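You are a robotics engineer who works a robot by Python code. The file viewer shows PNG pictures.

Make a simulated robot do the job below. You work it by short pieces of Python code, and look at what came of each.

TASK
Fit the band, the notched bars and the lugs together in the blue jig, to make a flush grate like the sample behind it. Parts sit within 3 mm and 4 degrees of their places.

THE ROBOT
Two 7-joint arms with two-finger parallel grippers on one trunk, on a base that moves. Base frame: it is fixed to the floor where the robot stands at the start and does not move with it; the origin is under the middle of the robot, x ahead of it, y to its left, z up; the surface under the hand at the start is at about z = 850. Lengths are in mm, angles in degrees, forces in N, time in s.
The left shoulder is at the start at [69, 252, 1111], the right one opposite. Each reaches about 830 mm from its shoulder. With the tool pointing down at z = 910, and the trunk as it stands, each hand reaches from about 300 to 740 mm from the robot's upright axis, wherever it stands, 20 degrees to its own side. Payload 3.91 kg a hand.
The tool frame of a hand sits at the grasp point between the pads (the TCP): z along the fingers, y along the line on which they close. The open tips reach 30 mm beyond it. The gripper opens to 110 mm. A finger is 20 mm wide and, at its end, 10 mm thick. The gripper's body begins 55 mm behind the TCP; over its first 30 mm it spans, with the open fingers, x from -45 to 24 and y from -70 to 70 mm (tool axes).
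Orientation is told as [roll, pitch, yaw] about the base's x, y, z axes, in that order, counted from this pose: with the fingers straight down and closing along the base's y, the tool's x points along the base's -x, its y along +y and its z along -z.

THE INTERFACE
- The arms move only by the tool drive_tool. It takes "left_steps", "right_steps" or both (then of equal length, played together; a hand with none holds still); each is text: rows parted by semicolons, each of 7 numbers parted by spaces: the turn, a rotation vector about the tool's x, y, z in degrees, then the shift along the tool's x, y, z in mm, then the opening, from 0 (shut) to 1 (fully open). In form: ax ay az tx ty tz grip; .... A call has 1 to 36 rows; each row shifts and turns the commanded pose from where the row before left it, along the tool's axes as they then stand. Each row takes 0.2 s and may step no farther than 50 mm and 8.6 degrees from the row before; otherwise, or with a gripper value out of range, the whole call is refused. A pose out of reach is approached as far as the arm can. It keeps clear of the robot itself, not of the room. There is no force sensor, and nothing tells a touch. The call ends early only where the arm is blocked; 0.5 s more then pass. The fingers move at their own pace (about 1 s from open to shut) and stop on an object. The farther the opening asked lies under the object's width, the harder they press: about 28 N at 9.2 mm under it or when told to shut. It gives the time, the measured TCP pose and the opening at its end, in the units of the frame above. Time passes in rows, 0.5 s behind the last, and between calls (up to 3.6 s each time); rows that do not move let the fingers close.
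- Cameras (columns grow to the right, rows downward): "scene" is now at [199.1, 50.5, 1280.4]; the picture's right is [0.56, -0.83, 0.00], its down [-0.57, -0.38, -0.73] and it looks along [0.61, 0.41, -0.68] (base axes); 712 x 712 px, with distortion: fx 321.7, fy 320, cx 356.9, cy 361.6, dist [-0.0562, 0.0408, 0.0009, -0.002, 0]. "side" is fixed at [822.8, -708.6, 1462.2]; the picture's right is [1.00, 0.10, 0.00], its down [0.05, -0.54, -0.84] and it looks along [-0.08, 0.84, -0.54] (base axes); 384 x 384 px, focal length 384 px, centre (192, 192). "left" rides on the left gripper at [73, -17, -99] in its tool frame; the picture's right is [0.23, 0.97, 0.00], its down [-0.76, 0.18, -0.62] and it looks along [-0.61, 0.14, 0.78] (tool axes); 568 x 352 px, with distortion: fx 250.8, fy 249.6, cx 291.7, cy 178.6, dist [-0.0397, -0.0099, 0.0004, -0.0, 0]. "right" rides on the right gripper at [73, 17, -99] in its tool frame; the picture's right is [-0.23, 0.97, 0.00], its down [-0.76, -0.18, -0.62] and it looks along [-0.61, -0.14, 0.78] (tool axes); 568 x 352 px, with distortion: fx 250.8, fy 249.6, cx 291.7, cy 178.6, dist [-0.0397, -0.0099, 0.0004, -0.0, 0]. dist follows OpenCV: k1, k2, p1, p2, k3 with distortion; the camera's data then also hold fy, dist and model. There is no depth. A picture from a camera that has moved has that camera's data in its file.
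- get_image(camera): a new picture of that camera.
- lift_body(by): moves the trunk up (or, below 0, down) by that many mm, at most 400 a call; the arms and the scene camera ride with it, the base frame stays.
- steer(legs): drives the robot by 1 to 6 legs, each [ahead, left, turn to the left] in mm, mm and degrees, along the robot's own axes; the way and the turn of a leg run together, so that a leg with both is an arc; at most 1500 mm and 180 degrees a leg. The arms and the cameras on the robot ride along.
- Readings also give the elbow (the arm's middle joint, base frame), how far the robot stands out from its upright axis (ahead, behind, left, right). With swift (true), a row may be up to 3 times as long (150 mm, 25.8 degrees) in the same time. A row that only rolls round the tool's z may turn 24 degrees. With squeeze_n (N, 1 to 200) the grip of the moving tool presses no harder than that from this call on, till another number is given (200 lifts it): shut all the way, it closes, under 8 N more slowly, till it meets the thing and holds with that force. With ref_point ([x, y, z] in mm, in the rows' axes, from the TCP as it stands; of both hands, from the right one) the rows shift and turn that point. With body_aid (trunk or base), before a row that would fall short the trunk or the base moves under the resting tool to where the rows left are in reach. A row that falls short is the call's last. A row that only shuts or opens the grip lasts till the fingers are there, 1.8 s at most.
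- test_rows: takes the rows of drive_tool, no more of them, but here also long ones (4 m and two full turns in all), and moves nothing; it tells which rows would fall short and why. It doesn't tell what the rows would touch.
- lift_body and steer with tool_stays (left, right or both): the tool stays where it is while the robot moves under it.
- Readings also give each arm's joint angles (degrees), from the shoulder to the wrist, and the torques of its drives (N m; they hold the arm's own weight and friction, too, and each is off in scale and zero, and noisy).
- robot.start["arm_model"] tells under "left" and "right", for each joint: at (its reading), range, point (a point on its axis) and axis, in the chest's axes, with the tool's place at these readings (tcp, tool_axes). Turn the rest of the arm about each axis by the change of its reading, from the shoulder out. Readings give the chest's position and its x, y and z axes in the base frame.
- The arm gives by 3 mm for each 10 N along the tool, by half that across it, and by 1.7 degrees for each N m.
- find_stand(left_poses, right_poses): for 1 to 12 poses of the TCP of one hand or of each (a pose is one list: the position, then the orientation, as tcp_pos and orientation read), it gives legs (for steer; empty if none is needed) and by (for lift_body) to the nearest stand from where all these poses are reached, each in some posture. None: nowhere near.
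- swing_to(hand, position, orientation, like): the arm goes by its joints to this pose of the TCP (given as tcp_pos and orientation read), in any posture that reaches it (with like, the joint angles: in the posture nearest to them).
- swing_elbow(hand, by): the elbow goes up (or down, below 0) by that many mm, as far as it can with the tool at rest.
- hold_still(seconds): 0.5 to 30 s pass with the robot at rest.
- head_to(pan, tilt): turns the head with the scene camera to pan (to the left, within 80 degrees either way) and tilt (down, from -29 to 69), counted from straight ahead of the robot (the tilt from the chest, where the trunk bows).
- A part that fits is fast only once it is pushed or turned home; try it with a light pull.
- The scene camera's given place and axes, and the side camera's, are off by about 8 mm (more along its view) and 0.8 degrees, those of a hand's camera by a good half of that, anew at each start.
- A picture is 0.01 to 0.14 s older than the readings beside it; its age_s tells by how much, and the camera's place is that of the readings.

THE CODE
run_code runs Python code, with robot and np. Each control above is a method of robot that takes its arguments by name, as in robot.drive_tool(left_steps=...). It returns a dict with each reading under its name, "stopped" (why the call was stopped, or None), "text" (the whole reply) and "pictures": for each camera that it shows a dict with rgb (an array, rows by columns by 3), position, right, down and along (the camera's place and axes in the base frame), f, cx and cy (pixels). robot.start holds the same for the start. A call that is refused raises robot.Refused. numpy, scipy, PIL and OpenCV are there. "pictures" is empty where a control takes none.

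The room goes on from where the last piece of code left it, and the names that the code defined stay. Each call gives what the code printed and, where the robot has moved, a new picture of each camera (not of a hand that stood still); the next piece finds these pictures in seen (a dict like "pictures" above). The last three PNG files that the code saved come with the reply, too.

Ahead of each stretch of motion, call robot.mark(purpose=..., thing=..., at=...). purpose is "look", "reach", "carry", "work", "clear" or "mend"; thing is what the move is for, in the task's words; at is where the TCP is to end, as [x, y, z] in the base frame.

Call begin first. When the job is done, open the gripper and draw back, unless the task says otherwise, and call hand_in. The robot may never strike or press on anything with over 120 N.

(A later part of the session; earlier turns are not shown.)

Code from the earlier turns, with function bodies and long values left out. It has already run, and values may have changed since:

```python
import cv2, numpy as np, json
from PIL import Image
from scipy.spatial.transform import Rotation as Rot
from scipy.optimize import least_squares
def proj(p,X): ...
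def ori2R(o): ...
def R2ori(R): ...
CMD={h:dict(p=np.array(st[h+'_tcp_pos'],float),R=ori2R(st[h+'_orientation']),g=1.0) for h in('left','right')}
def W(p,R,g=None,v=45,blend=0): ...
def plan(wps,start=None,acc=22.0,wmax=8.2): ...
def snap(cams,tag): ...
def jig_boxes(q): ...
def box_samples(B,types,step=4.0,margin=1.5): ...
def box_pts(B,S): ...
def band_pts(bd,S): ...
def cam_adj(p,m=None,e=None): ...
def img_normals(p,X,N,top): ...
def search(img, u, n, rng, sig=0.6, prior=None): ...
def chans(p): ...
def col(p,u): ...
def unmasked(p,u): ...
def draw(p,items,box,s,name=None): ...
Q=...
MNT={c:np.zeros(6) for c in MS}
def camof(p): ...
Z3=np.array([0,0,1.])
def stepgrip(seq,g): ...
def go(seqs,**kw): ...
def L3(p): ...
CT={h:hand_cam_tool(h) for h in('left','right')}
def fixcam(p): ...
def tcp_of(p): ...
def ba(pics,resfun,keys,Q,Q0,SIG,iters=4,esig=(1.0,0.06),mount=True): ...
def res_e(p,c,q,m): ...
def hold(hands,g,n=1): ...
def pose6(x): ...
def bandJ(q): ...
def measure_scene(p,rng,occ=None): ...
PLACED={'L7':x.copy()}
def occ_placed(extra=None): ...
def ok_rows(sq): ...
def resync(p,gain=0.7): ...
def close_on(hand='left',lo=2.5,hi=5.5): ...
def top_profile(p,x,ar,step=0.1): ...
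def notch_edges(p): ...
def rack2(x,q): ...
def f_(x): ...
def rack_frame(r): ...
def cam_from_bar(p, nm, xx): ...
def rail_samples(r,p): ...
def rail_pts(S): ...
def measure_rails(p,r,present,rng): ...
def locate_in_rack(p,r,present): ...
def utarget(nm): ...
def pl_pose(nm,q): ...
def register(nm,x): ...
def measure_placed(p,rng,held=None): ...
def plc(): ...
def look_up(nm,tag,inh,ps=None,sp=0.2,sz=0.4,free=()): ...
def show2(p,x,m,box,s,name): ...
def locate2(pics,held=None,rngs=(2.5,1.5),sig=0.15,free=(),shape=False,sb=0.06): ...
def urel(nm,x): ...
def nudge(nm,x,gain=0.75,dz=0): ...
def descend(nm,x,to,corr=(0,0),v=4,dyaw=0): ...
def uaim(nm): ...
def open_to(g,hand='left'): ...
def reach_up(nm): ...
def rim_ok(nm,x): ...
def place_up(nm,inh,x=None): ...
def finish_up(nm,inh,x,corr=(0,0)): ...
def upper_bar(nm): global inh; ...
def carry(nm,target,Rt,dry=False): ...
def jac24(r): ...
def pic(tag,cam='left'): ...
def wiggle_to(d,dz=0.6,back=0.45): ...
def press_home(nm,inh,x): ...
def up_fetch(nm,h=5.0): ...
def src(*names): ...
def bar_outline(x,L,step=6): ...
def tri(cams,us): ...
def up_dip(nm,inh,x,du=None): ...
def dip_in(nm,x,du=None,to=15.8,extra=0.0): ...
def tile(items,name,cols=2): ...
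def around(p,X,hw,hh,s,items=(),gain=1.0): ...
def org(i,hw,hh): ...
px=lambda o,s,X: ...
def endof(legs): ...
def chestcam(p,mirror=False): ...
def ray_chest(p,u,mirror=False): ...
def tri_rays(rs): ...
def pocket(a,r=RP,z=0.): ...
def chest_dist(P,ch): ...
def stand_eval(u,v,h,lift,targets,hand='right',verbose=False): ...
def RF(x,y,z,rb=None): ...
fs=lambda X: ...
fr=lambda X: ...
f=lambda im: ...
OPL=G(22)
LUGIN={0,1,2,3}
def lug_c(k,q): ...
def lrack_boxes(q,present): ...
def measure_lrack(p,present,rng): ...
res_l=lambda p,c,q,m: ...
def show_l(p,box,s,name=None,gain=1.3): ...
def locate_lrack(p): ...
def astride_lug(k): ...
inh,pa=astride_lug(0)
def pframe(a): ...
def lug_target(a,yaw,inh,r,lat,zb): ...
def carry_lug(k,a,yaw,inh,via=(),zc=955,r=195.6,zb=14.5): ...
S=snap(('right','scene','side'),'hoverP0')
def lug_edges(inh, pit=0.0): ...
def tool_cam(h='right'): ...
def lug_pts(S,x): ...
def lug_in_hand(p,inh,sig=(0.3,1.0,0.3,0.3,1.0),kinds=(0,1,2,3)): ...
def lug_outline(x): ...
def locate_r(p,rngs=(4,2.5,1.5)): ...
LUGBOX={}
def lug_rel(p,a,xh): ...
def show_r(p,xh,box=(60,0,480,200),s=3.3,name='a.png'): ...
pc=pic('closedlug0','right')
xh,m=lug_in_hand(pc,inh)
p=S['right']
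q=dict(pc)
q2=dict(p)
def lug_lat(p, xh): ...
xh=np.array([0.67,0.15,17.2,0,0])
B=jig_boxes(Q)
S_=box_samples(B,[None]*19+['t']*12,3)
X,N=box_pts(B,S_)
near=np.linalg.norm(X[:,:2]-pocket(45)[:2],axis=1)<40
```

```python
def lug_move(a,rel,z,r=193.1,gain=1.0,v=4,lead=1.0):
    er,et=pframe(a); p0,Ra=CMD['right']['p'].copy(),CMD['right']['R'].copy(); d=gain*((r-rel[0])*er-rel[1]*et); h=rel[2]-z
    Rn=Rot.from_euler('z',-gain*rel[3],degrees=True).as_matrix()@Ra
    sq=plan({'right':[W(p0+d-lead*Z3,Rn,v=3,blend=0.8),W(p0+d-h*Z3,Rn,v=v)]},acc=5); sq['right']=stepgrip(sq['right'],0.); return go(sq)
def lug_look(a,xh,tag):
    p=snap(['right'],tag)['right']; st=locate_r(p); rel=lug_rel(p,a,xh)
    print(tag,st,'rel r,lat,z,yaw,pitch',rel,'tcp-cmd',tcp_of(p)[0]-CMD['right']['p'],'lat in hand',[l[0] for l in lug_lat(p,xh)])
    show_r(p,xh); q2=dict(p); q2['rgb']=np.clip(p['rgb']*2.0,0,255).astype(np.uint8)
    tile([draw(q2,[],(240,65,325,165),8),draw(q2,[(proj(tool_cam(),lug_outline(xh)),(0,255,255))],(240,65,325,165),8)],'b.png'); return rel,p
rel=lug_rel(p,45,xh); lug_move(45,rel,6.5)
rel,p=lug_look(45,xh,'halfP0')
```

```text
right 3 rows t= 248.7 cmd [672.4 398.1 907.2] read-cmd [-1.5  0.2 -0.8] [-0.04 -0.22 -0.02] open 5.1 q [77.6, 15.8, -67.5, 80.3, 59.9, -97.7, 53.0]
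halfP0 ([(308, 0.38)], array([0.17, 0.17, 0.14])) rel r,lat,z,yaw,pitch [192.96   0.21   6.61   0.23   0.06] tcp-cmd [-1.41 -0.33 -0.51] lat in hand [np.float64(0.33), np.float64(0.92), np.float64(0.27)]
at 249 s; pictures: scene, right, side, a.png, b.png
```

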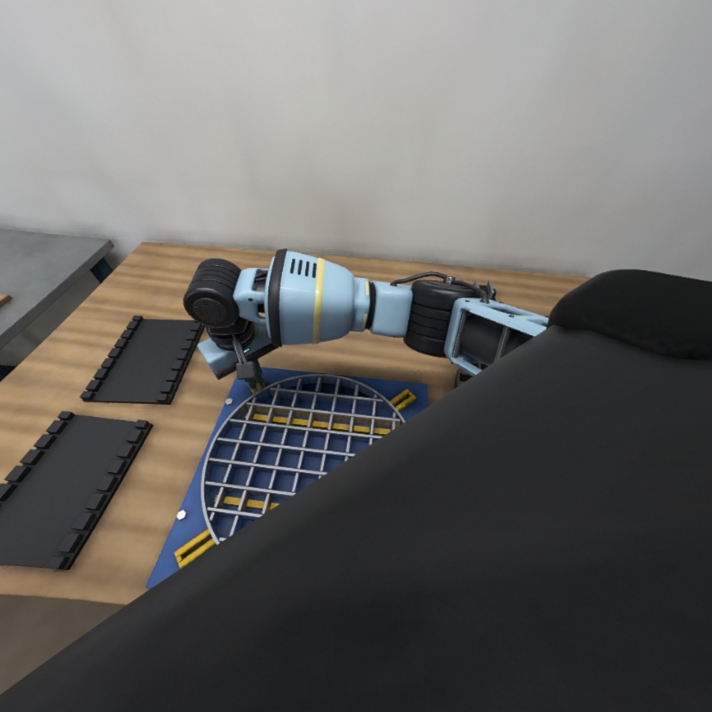

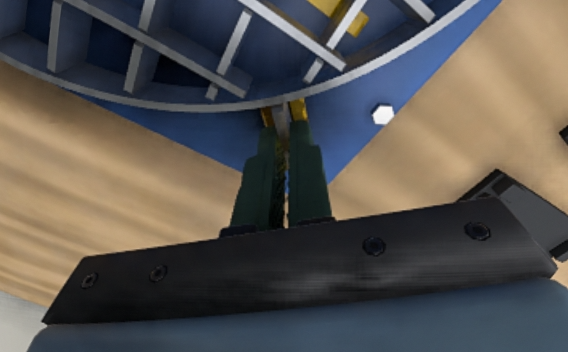

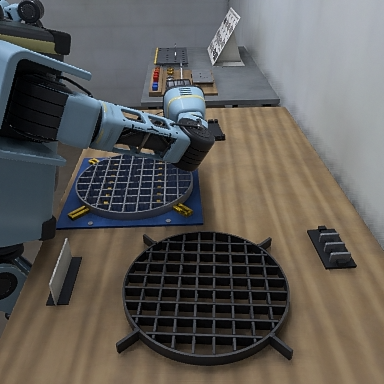

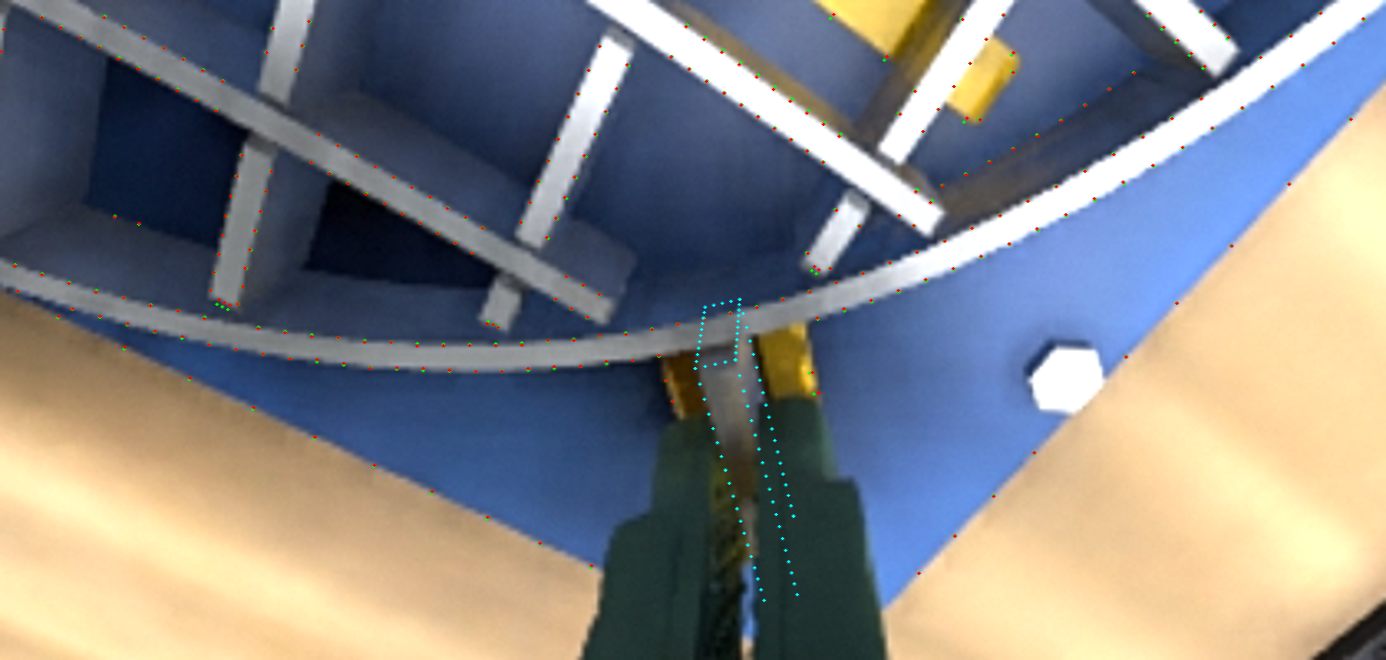

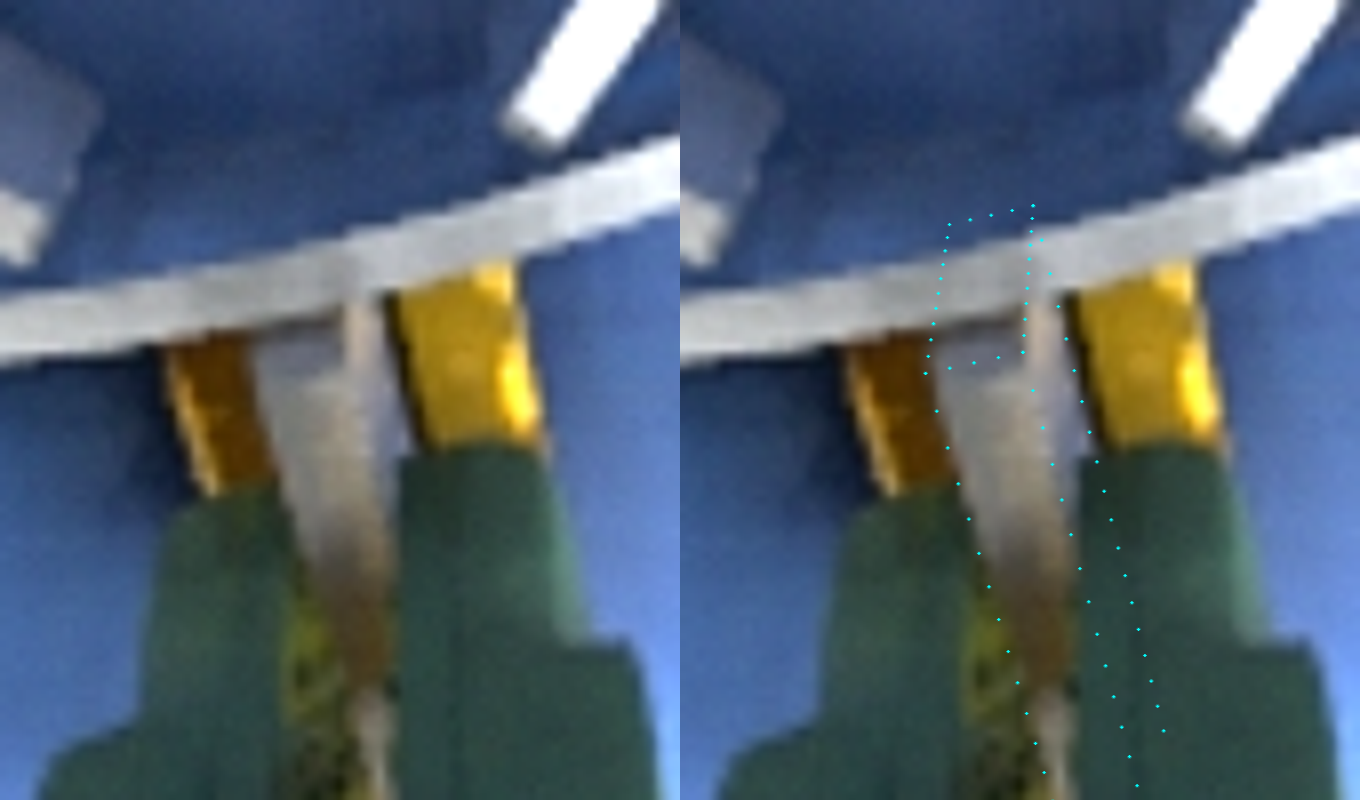

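```python
def lug_press(a,rel,xh,k):
    p0,Ra=CMD['right']['p'].copy(),CMD['right']['R'].copy()
    sq=plan({'right':[W(p0-(rel[2]+0.9)*Z3,Ra,v=4)]},acc=5); sq['right']=stepgrip(sq['right'],0.); go(sq)
    rel,p=lug_look(a,xh,'downP%d'%k)
    if abs(rel[2])>1.2: raise RuntimeError('not flush')
    c=pocket(a,rel[0]); LUGBOX[k]=np.array([[c[0],c[1],Q['jth']+a,23,3.5,858,883.3]]); resync(p,0.6); return rel,p
rel,p=lug_press(45,rel,xh,0)
```

```text
right 3 rows t= 249.6 cmd [672.4 398.1 899.7] read-cmd [-0.5  0.4  3.5] [-0.34 -0.12  0.08] open 5.1 q [77.3, 15.6, -67.6, 79.4, 59.8, -97.2, 52.5]
downP0 ([(306, 0.34)], array([0.16, 0.16, 0.13])) rel r,lat,z,yaw,pitch [193.06   0.19   2.11   0.18  -0.17] tcp-cmd [-1.22 -0.14  2.49] lat in hand [np.float64(0.32), np.float64(0.61), np.float64(0.13)]
Traceback (most recent call last):
  File "code126", line 7, in <module>
    rel,p=lug_press(45,rel,xh,0)
          ~~~~~~~~~^^^^^^^^^^^^^
  File "code126", line 5, in lug_press
    if abs(rel[2])>1.2: raise RuntimeError('not flush')
                        ^^^^^^^^^^^^^^^^^^^^^^^^^^^^^^^
RuntimeError: not flush
at 250 s; pictures: scene, right, side, a.png, b.png
```

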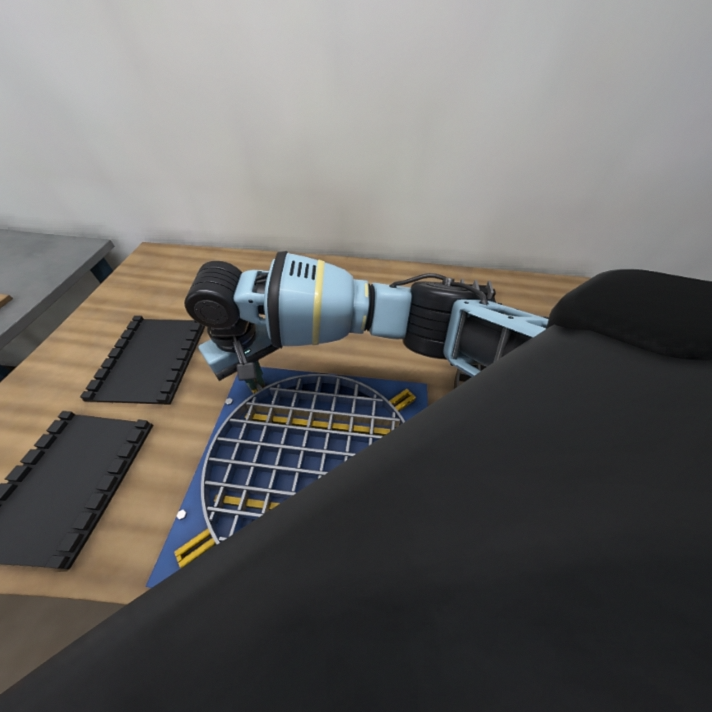

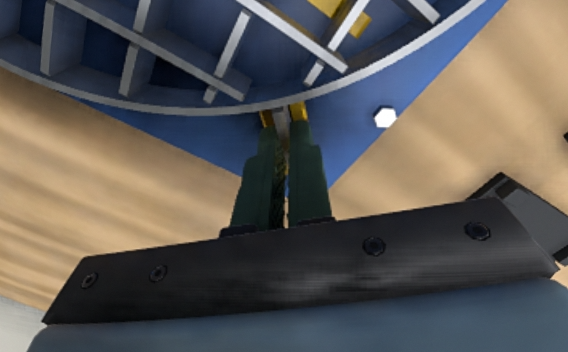

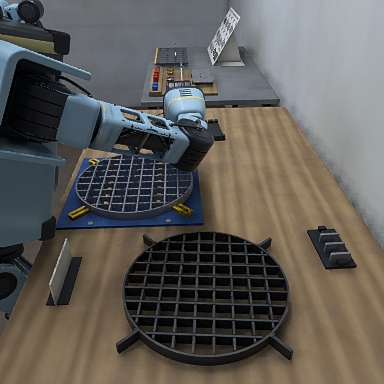

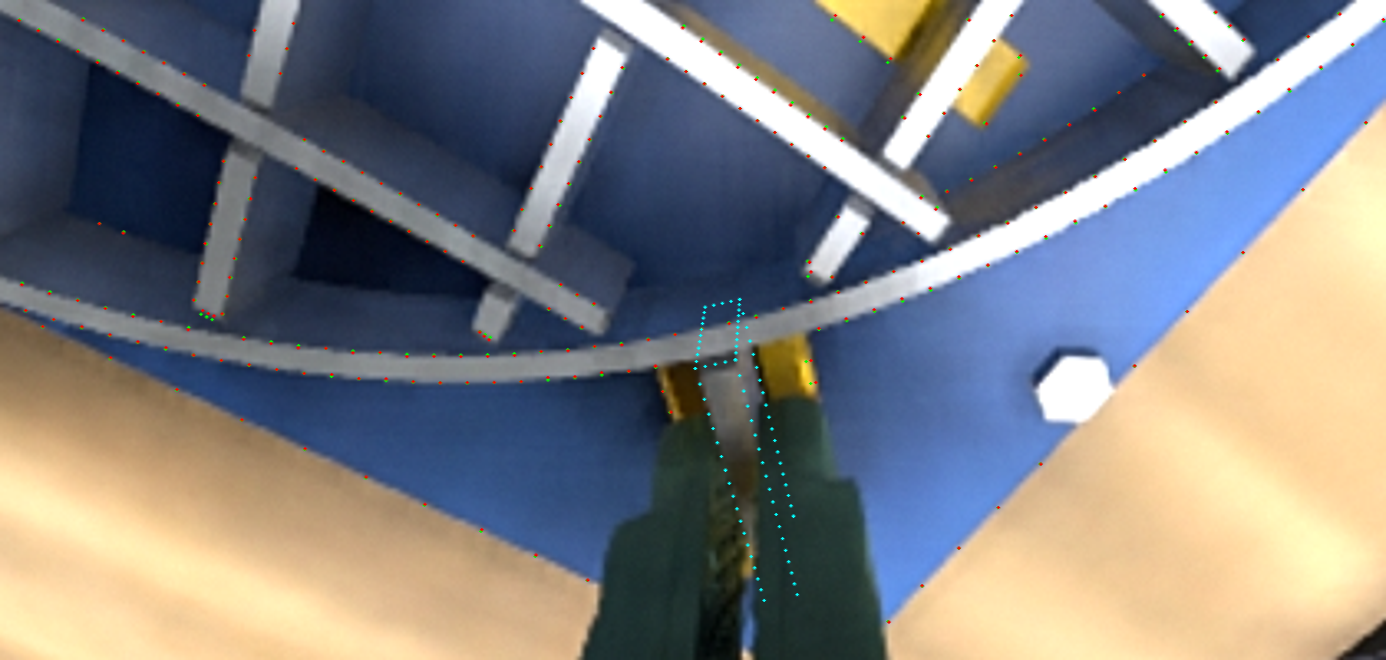

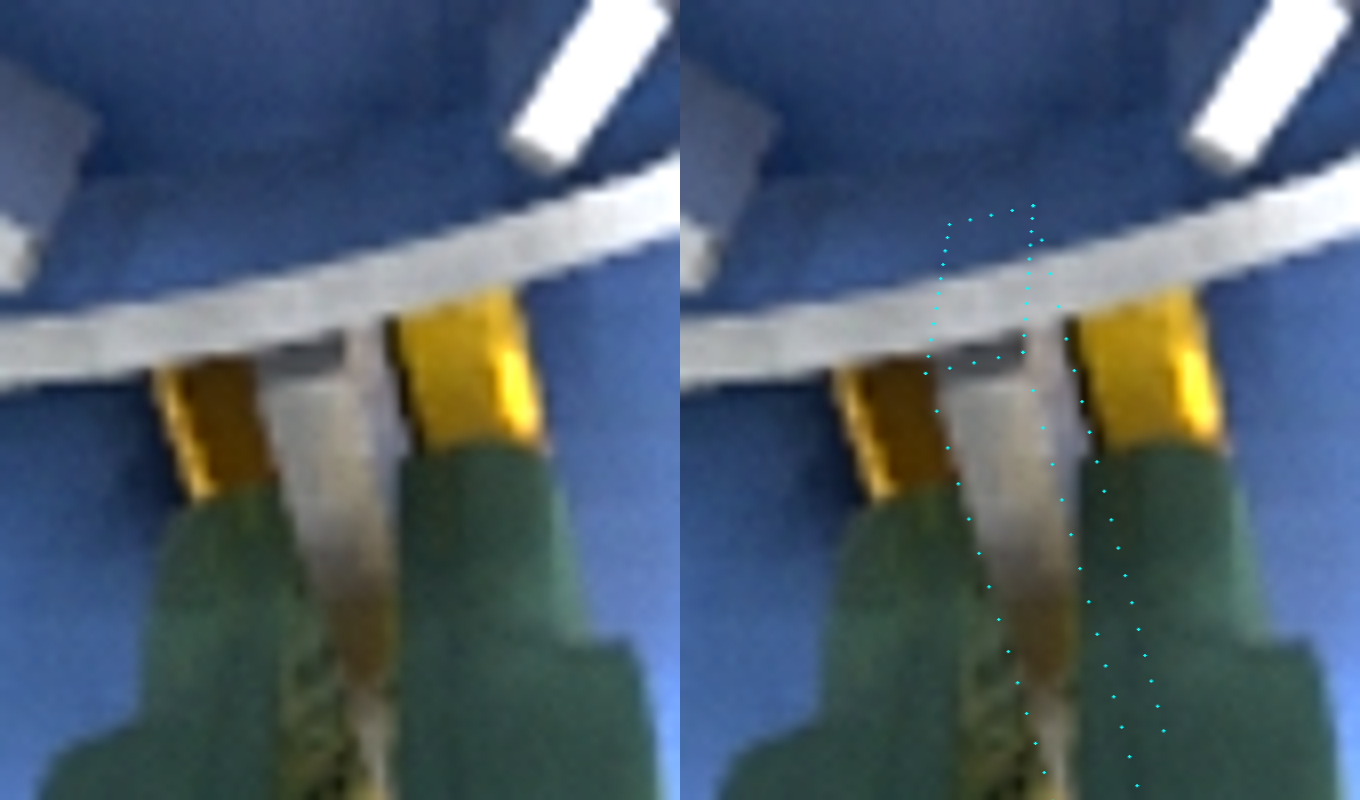

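```python
robot.mark(purpose='clear',thing='lug',at=L3(CMD['right']['p']+55*Z3))
p0,Ra=CMD['right']['p'].copy(),CMD['right']['R'].copy()
o=go({'right':[(p0+2.6*Z3,Ra,OPL)]})
if o['right_opening']<18: o=go(hold(['right'],OPL,1))
def fit_lug(p,a,x0=(193.,0,0,0,0),sig=(1.5,1,3,1.5,2),rngs=(3,2,1.5)):
    er,et=pframe(a); c=camof(p); L,t=Q['gl']/2,Q['gt']/2
    S=np.array([[x,s*t,0,0,s,0] for x in np.arange(-L+2,L-1.9,1.5) for s in(-1,1)]+[[s*L,y,0,s,0,0] for y in(-1.5,-0.5,0.5,1.5) for s in(-1,1)],float)
    Rb=np.stack([er,et,Z3],1)
    def pts(x,P): return np.array([Q['jx'],Q['jy'],Q['zp']+25+x[2]])+x[0]*er+x[1]*et+P@Rot.from_euler('ZY',[x[3],-x[4]],degrees=True).as_matrix().T@Rb.T
    x=np.array(x0,float)
    for rng in rngs:
        X=pts(x,S[:,:3]); N=S[:,3:6]@Rb.T; u,n=img_normals(c,X,N,np.ones(len(S),bool)); ok=unmasked(p,u); facing=((c['position']-X)*N).sum(1)>0
        co=col(p,u+2.5*n); blue=co[:,2]>co[:,0]*1.3; off=np.zeros(len(S)); sr=np.zeros(len(S))
        for m,k in((blue&~facing,'R'),(~blue&~facing,'B'),(facing,'Y')):
            if m.any(): off[m],sr[m]=search(chans(p)[k],u[m],n[m],rng)
        g=ok&(sr>3); e=u+off[:,None]*n; w=np.where(facing,1.2,0.5)[g]
        s=least_squares(lambda x:np.r_[((proj(c,pts(x,S[g,:3]))-e[g])*n[g]).sum(1)/w,(x-x0)/sig],x,loss='cauchy'); x=s.x
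    sd=np.sqrt(np.diag(np.linalg.inv(s.jac.T@s.jac))); return x,sd,(proj(c,pts(x,S[g,:3])),e[g])
p=snap(['right'],'freeP0')['right']; print(locate_r(p),tcp_of(p)[0]-CMD['right']['p'])
x,sd,m=fit_lug(p,45,sig=(1.5,1,3,1.5,0.3)); print(x,sd)
q2=dict(p); q2['rgb']=np.clip(p['rgb']*2.0,0,255).astype(np.uint8)
tile([draw(q2,[],(235,80,335,200),7),draw(q2,[(m[0],(0,255,0)),(m[1],(255,0,0))],(235,80,335,200),7)],'b.png')
```

```text
right 1 rows t= 250.4 cmd [672.4 398.1 902.3] read-cmd [-0.1  0.4  0.2] [-0.26 -0.18  0.08] open 22.1 q [77.2, 15.7, -67.5, 79.6, 59.7, -97.2, 52.6]
([(319, 0.38)], array([0.16, 0.16, 0.13])) [-0.7  -0.35 -0.69]
[193.05  -0.25  -1.87   0.4   -0.  ] [1.26 0.3  1.62 0.27 0.3 ]
at 250 s; pictures: scene, right, side, b.png
```

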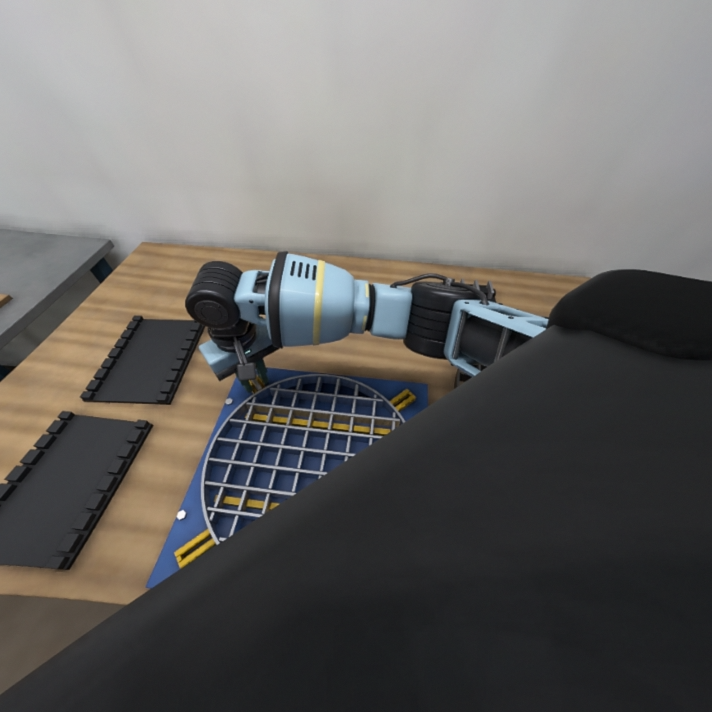

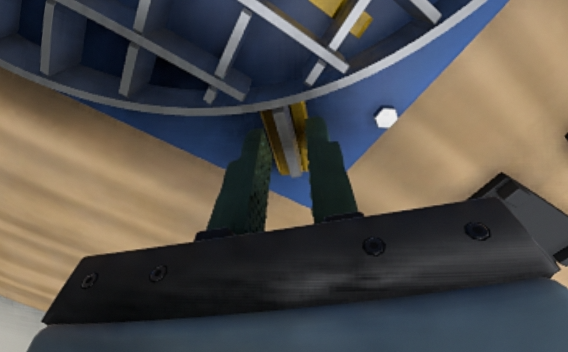

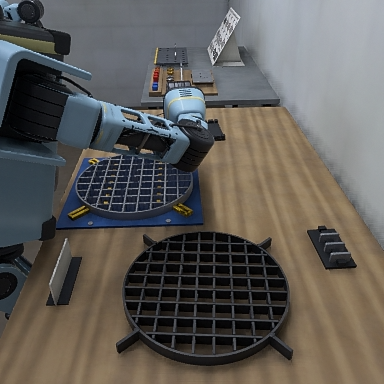

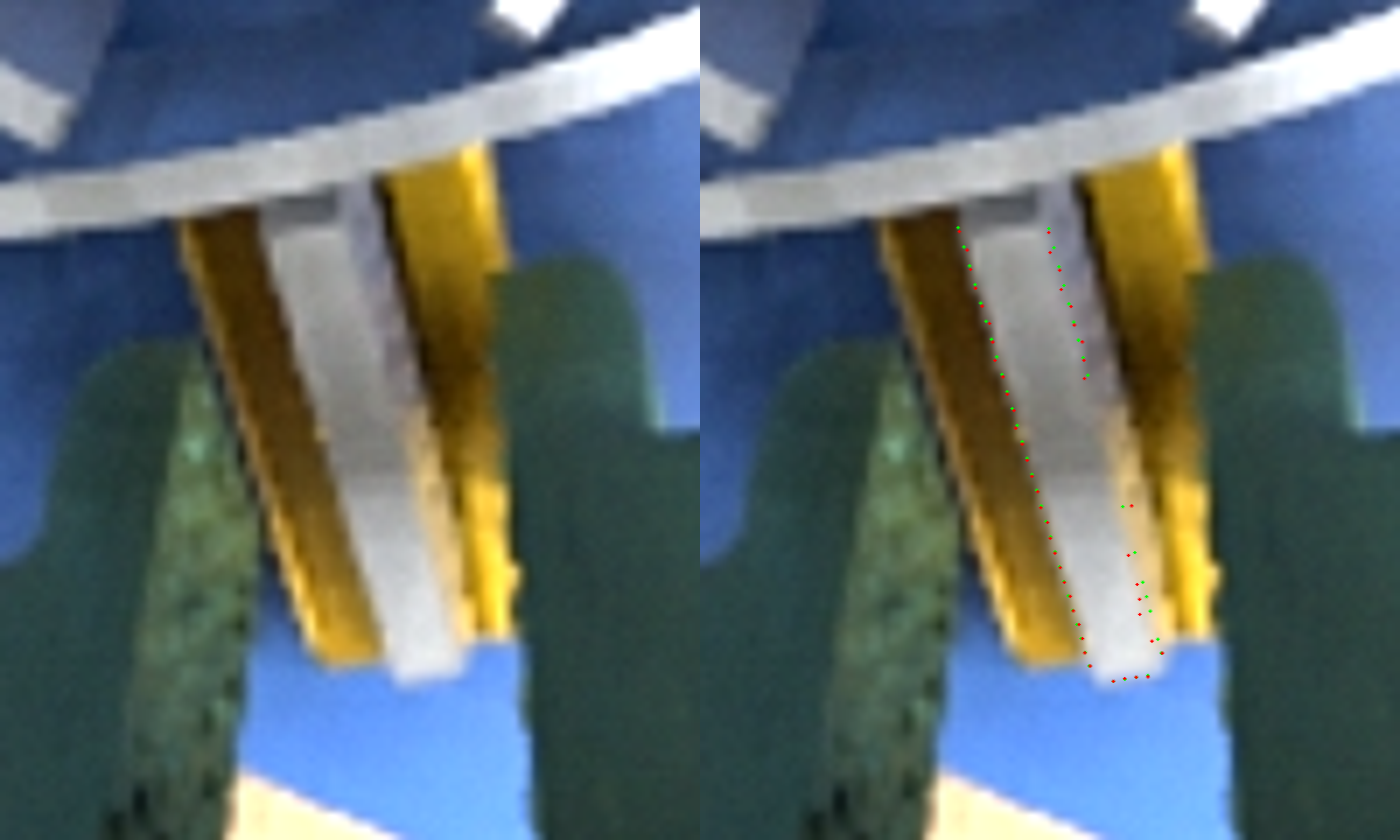

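```python
c=pocket(45,193.); LUGBOX[0]=np.array([[c[0],c[1],Q['jth']+45,23,3.5,858,883.3]]); LBIAS=np.array([0.0,0.0,0.3])
def reach_lug(k,via=(),zc=950):
    p0,Ra=CMD['right']['p'].copy(),CMD['right']['R']; pp=np.r_[lug_c(k,Q),Q['gz']+17.3]+LBIAS; Rp=ori2R([0,0,Q['ga']])
    sq=plan({'right':[W(np.r_[p0[:2],zc],Ra,v=28,blend=18)]+list(via)+[W(np.r_[pp[:2],zc],Rp,blend=16),W(pp,Rp,v=14)]})
    sq['right']=stepgrip(sq['right'],OPL); ok_rows(sq)
    robot.mark(purpose='reach',thing='lug',at=L3(pp)); o=go(sq); print(o['chest position'])
    if o['stopped']: raise RuntimeError('stopped')
    return astride_lug(k)
inh,pa=reach_lug(1)
```

```text
right 19 rows t= 254.7 cmd [1072.    31.8  899. ] read-cmd [0.3 1.3 0.7] [-0.2  -0.03  0.11] open 22.1 q [71.9, 57.3, -49.9, 50.1, 69.8, -85.9, 26.9]
[288.5, 66.9, 1226.0]
lug 1 ([(158, 0.39)], array([0.21, 0.21, 0.21])) e [ 0.51 -1.07  0.39 -0.02  0.02  0.04] inh [ 0.58  0.   18.18] ori [-0.18 -0.05  9.54] tcp-cmd [0.55 0.15 0.58]
at 255 s; pictures: scene, right, side, c.png
```

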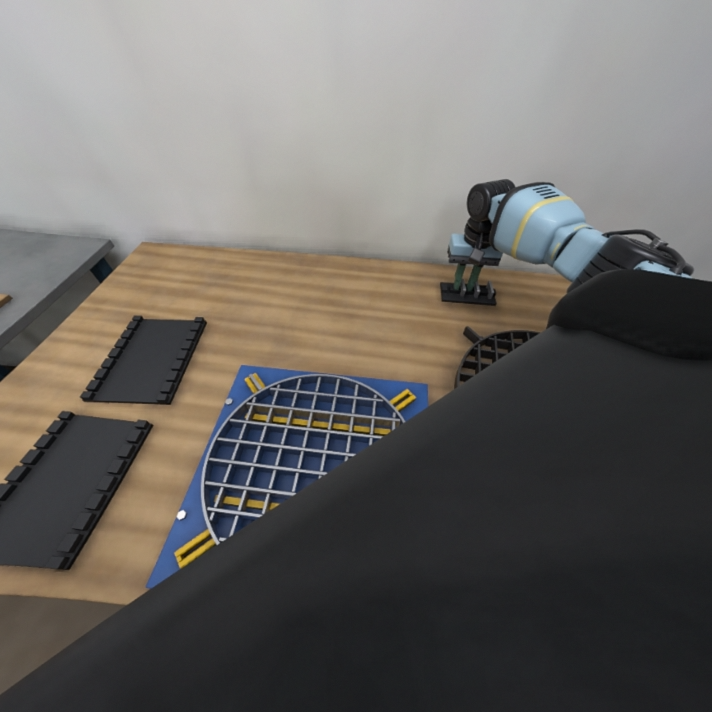

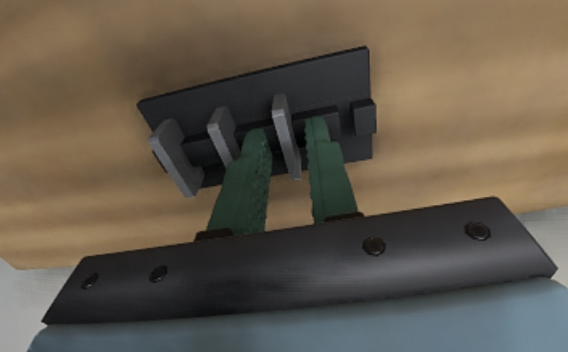

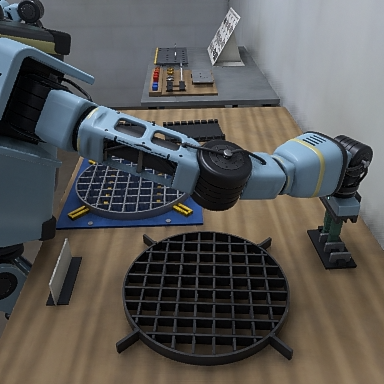

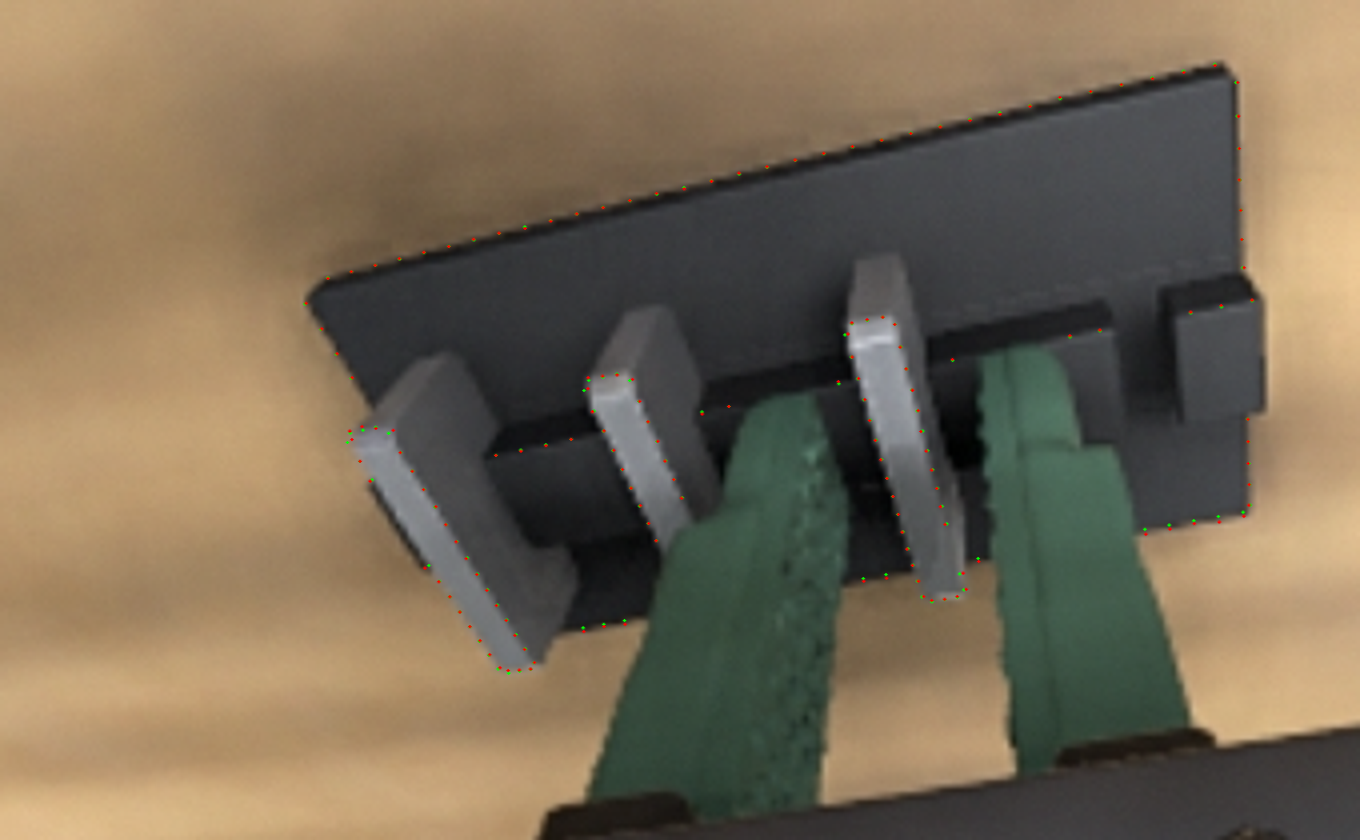

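```python
carry_lug(1,-45,135,inh,zb=15.5)
xh=np.array([inh[0],0.0,inh[2],0,0]); rel,p=lug_look(-45,xh,'hoverP1')
pc=pic('closedlug1','right'); print('closed',lug_in_hand(pc,inh)[0],[l[0] for l in lug_lat(pc,xh)])
ims=[]
for q_,g_ in((pc,1.5),(p,1.8)):
    q=dict(q_); q['rgb']=np.clip(q_['rgb']*g_,0,255).astype(np.uint8); ims.append(draw(q,[(proj(tool_cam(),lug_outline(xh)),(0,255,255))],(245,65,320,160),9.3))
tile(ims,'c.png')
```

```text
right 1 rows t= 255.2 cmd [1072.    31.8  899. ] read-cmd [0.1 1.5 0.5] [-0.2  -0.03  0.11] open 5.1 q [71.8, 57.3, -49.9, 50.2, 69.8, -85.8, 26.9]
right 25 rows t= 260.4 cmd [709.8 125.5 916.6] read-cmd [ 0.5 -0.   0.1] [-0.28 -0.04 -0.27] open 5.0 q [60.8, 63.3, -61.3, 130.5, 67.1, -92.5, -31.6]
[288.3, 66.6, 1226.8]
hoverP1 ([(244, 0.5)], array([0.26, 0.26, 0.3 ])) rel r,lat,z,yaw,pitch [195.79  -0.78  16.06  -0.28   0.22] tcp-cmd [-0.36 -0.53  0.56] lat in hand [np.float64(0.2), np.float64(0.55), np.float64(-0.36)]
closed [ 0.45 -0.26 18.17 -0.05 -1.86] [np.float64(-0.35), np.float64(0.17), np.float64(-0.06)]
at 260 s; pictures: scene, right, side, a.png, b.png, c.png
```

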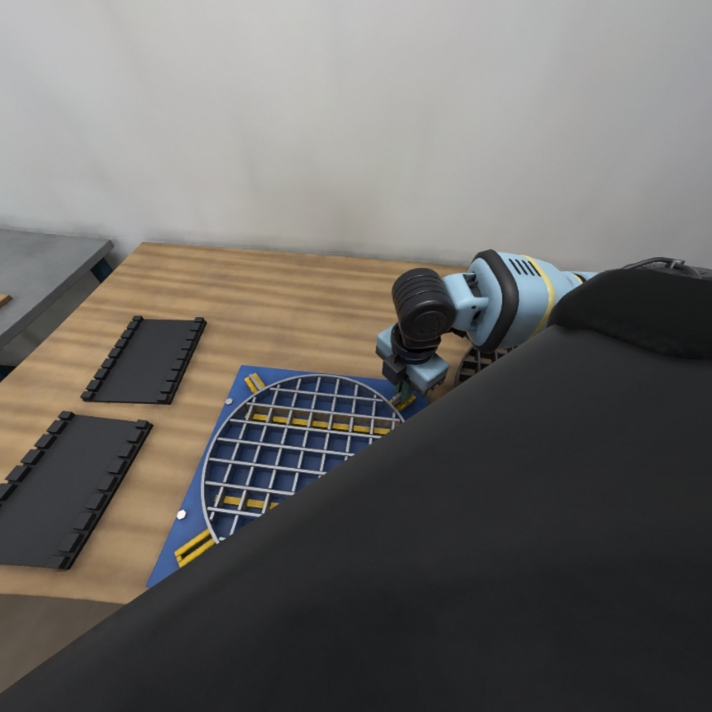

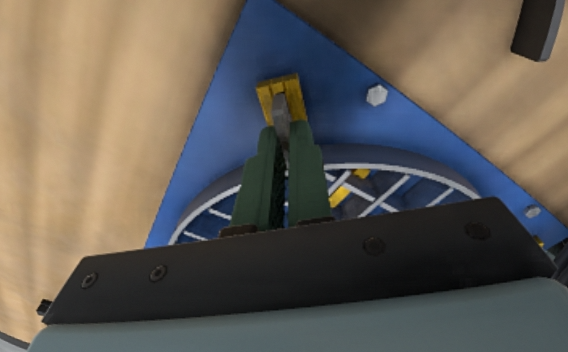

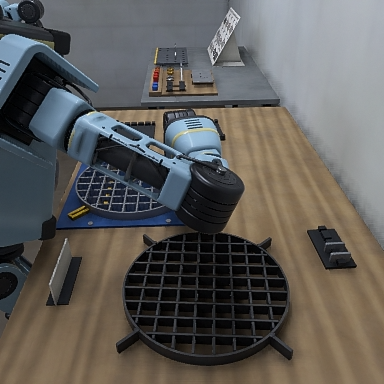

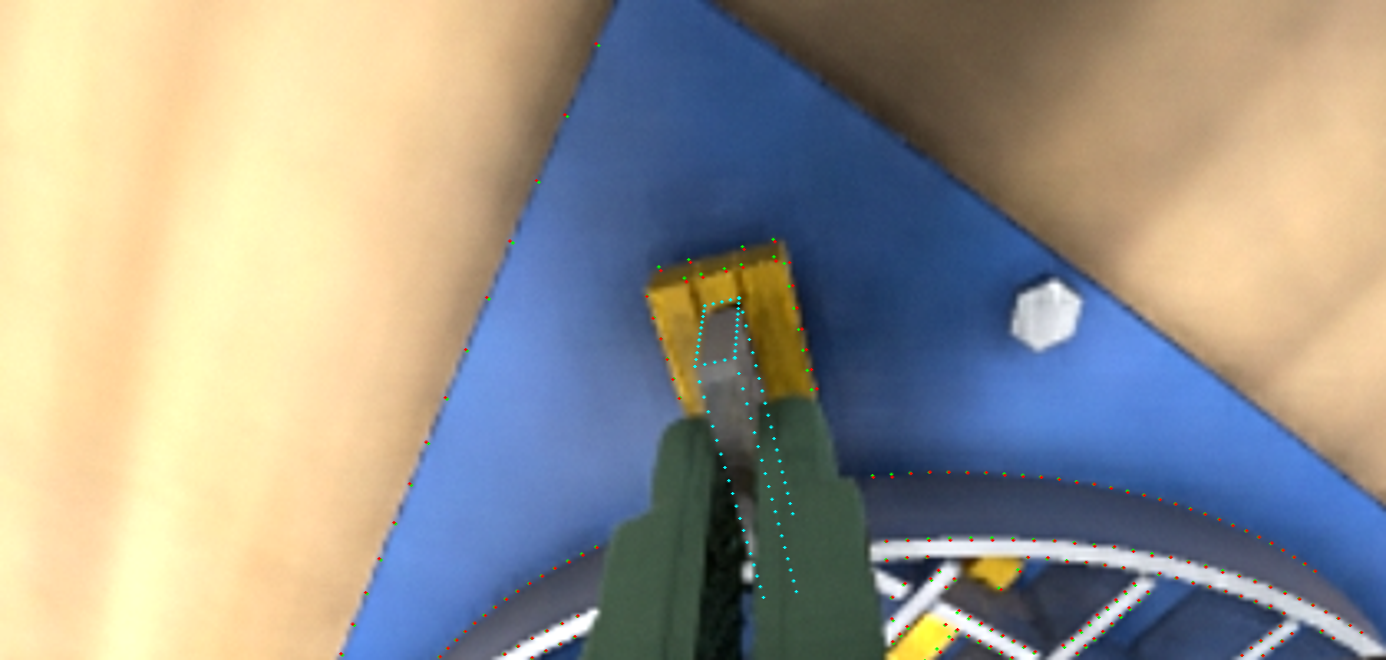

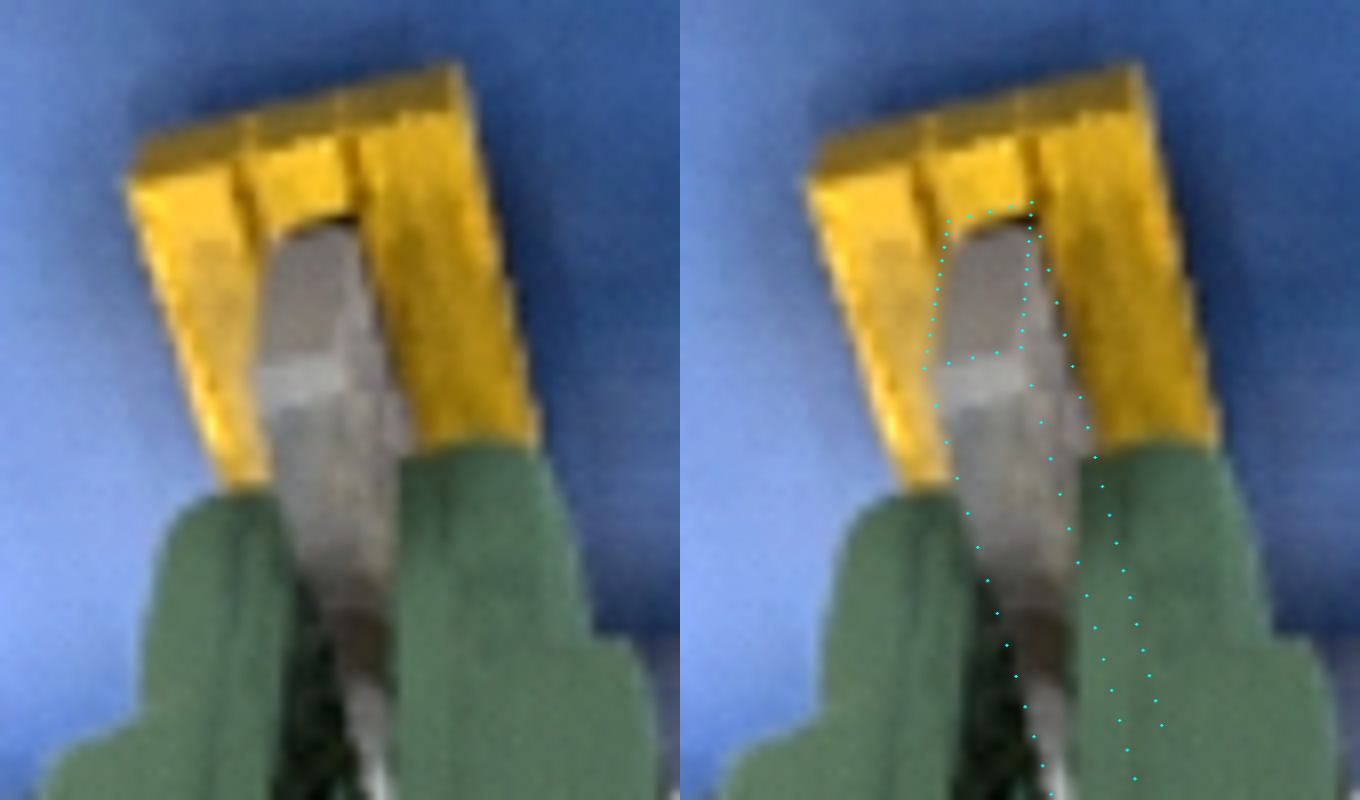

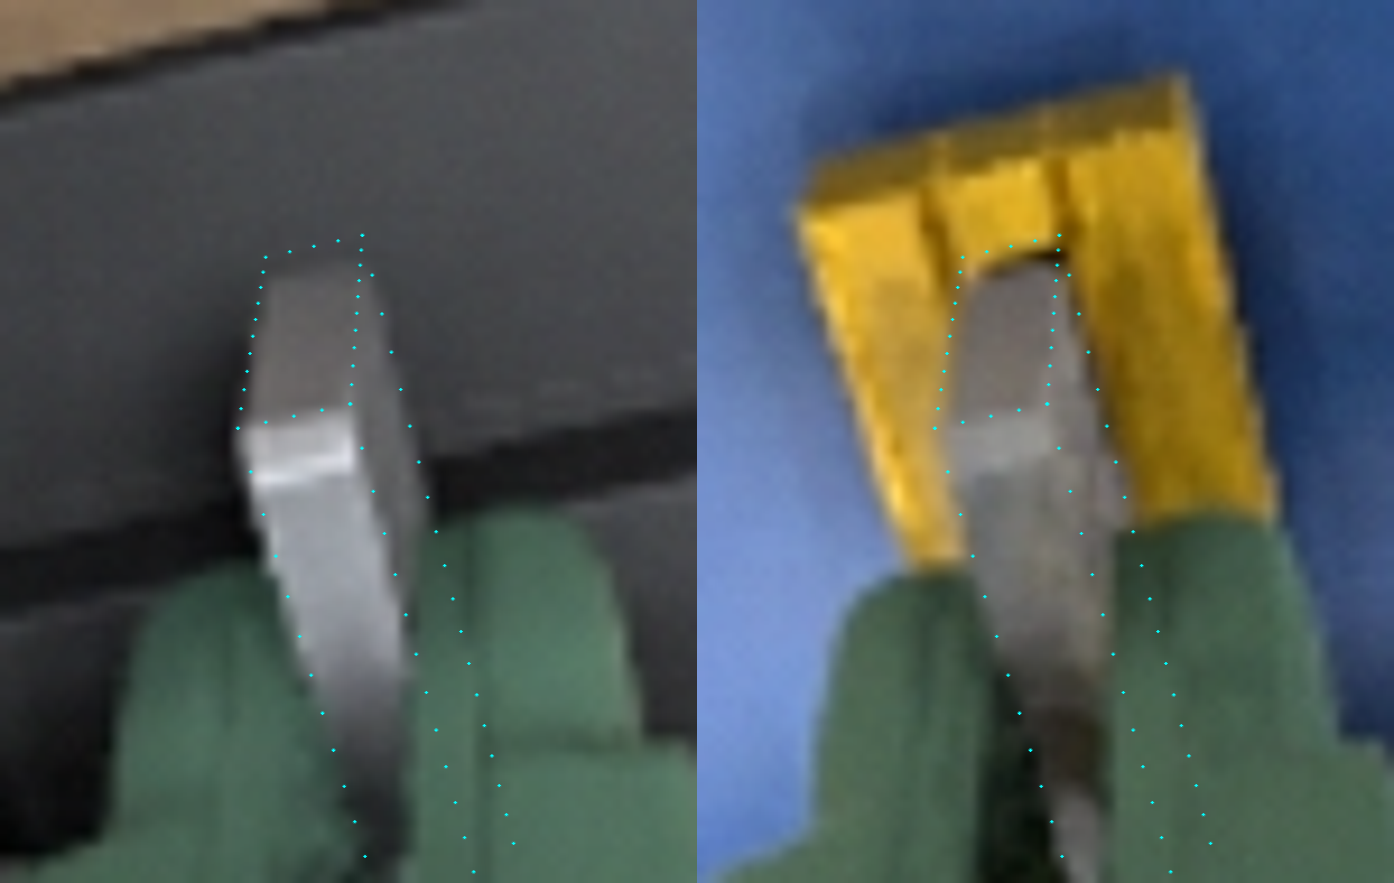

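```python
lug_move(-45,rel,6.5,r=192.8,lead=2.0)
rel,p=lug_look(-45,xh,'halfP1')
```

```text
right 4 rows t= 261.5 cmd [707.9 128.  907. ] read-cmd [-0.2  0.3 -0.5] [-0.28 -0.04 -0.05] open 5.0 q [60.0, 62.5, -62.2, 129.7, 65.5, -91.7, -32.1]
halfP1 ([(220, 0.54)], array([0.24, 0.25, 0.3 ])) rel r,lat,z,yaw,pitch [192.91  -0.24   5.52   0.2    0.19] tcp-cmd [-0.4  -0.8  -0.42] lat in hand [np.float64(-0.38), np.float64(0.04), np.float64(-0.11)]
at 262 s; pictures: scene, right, side, a.png, b.png
```

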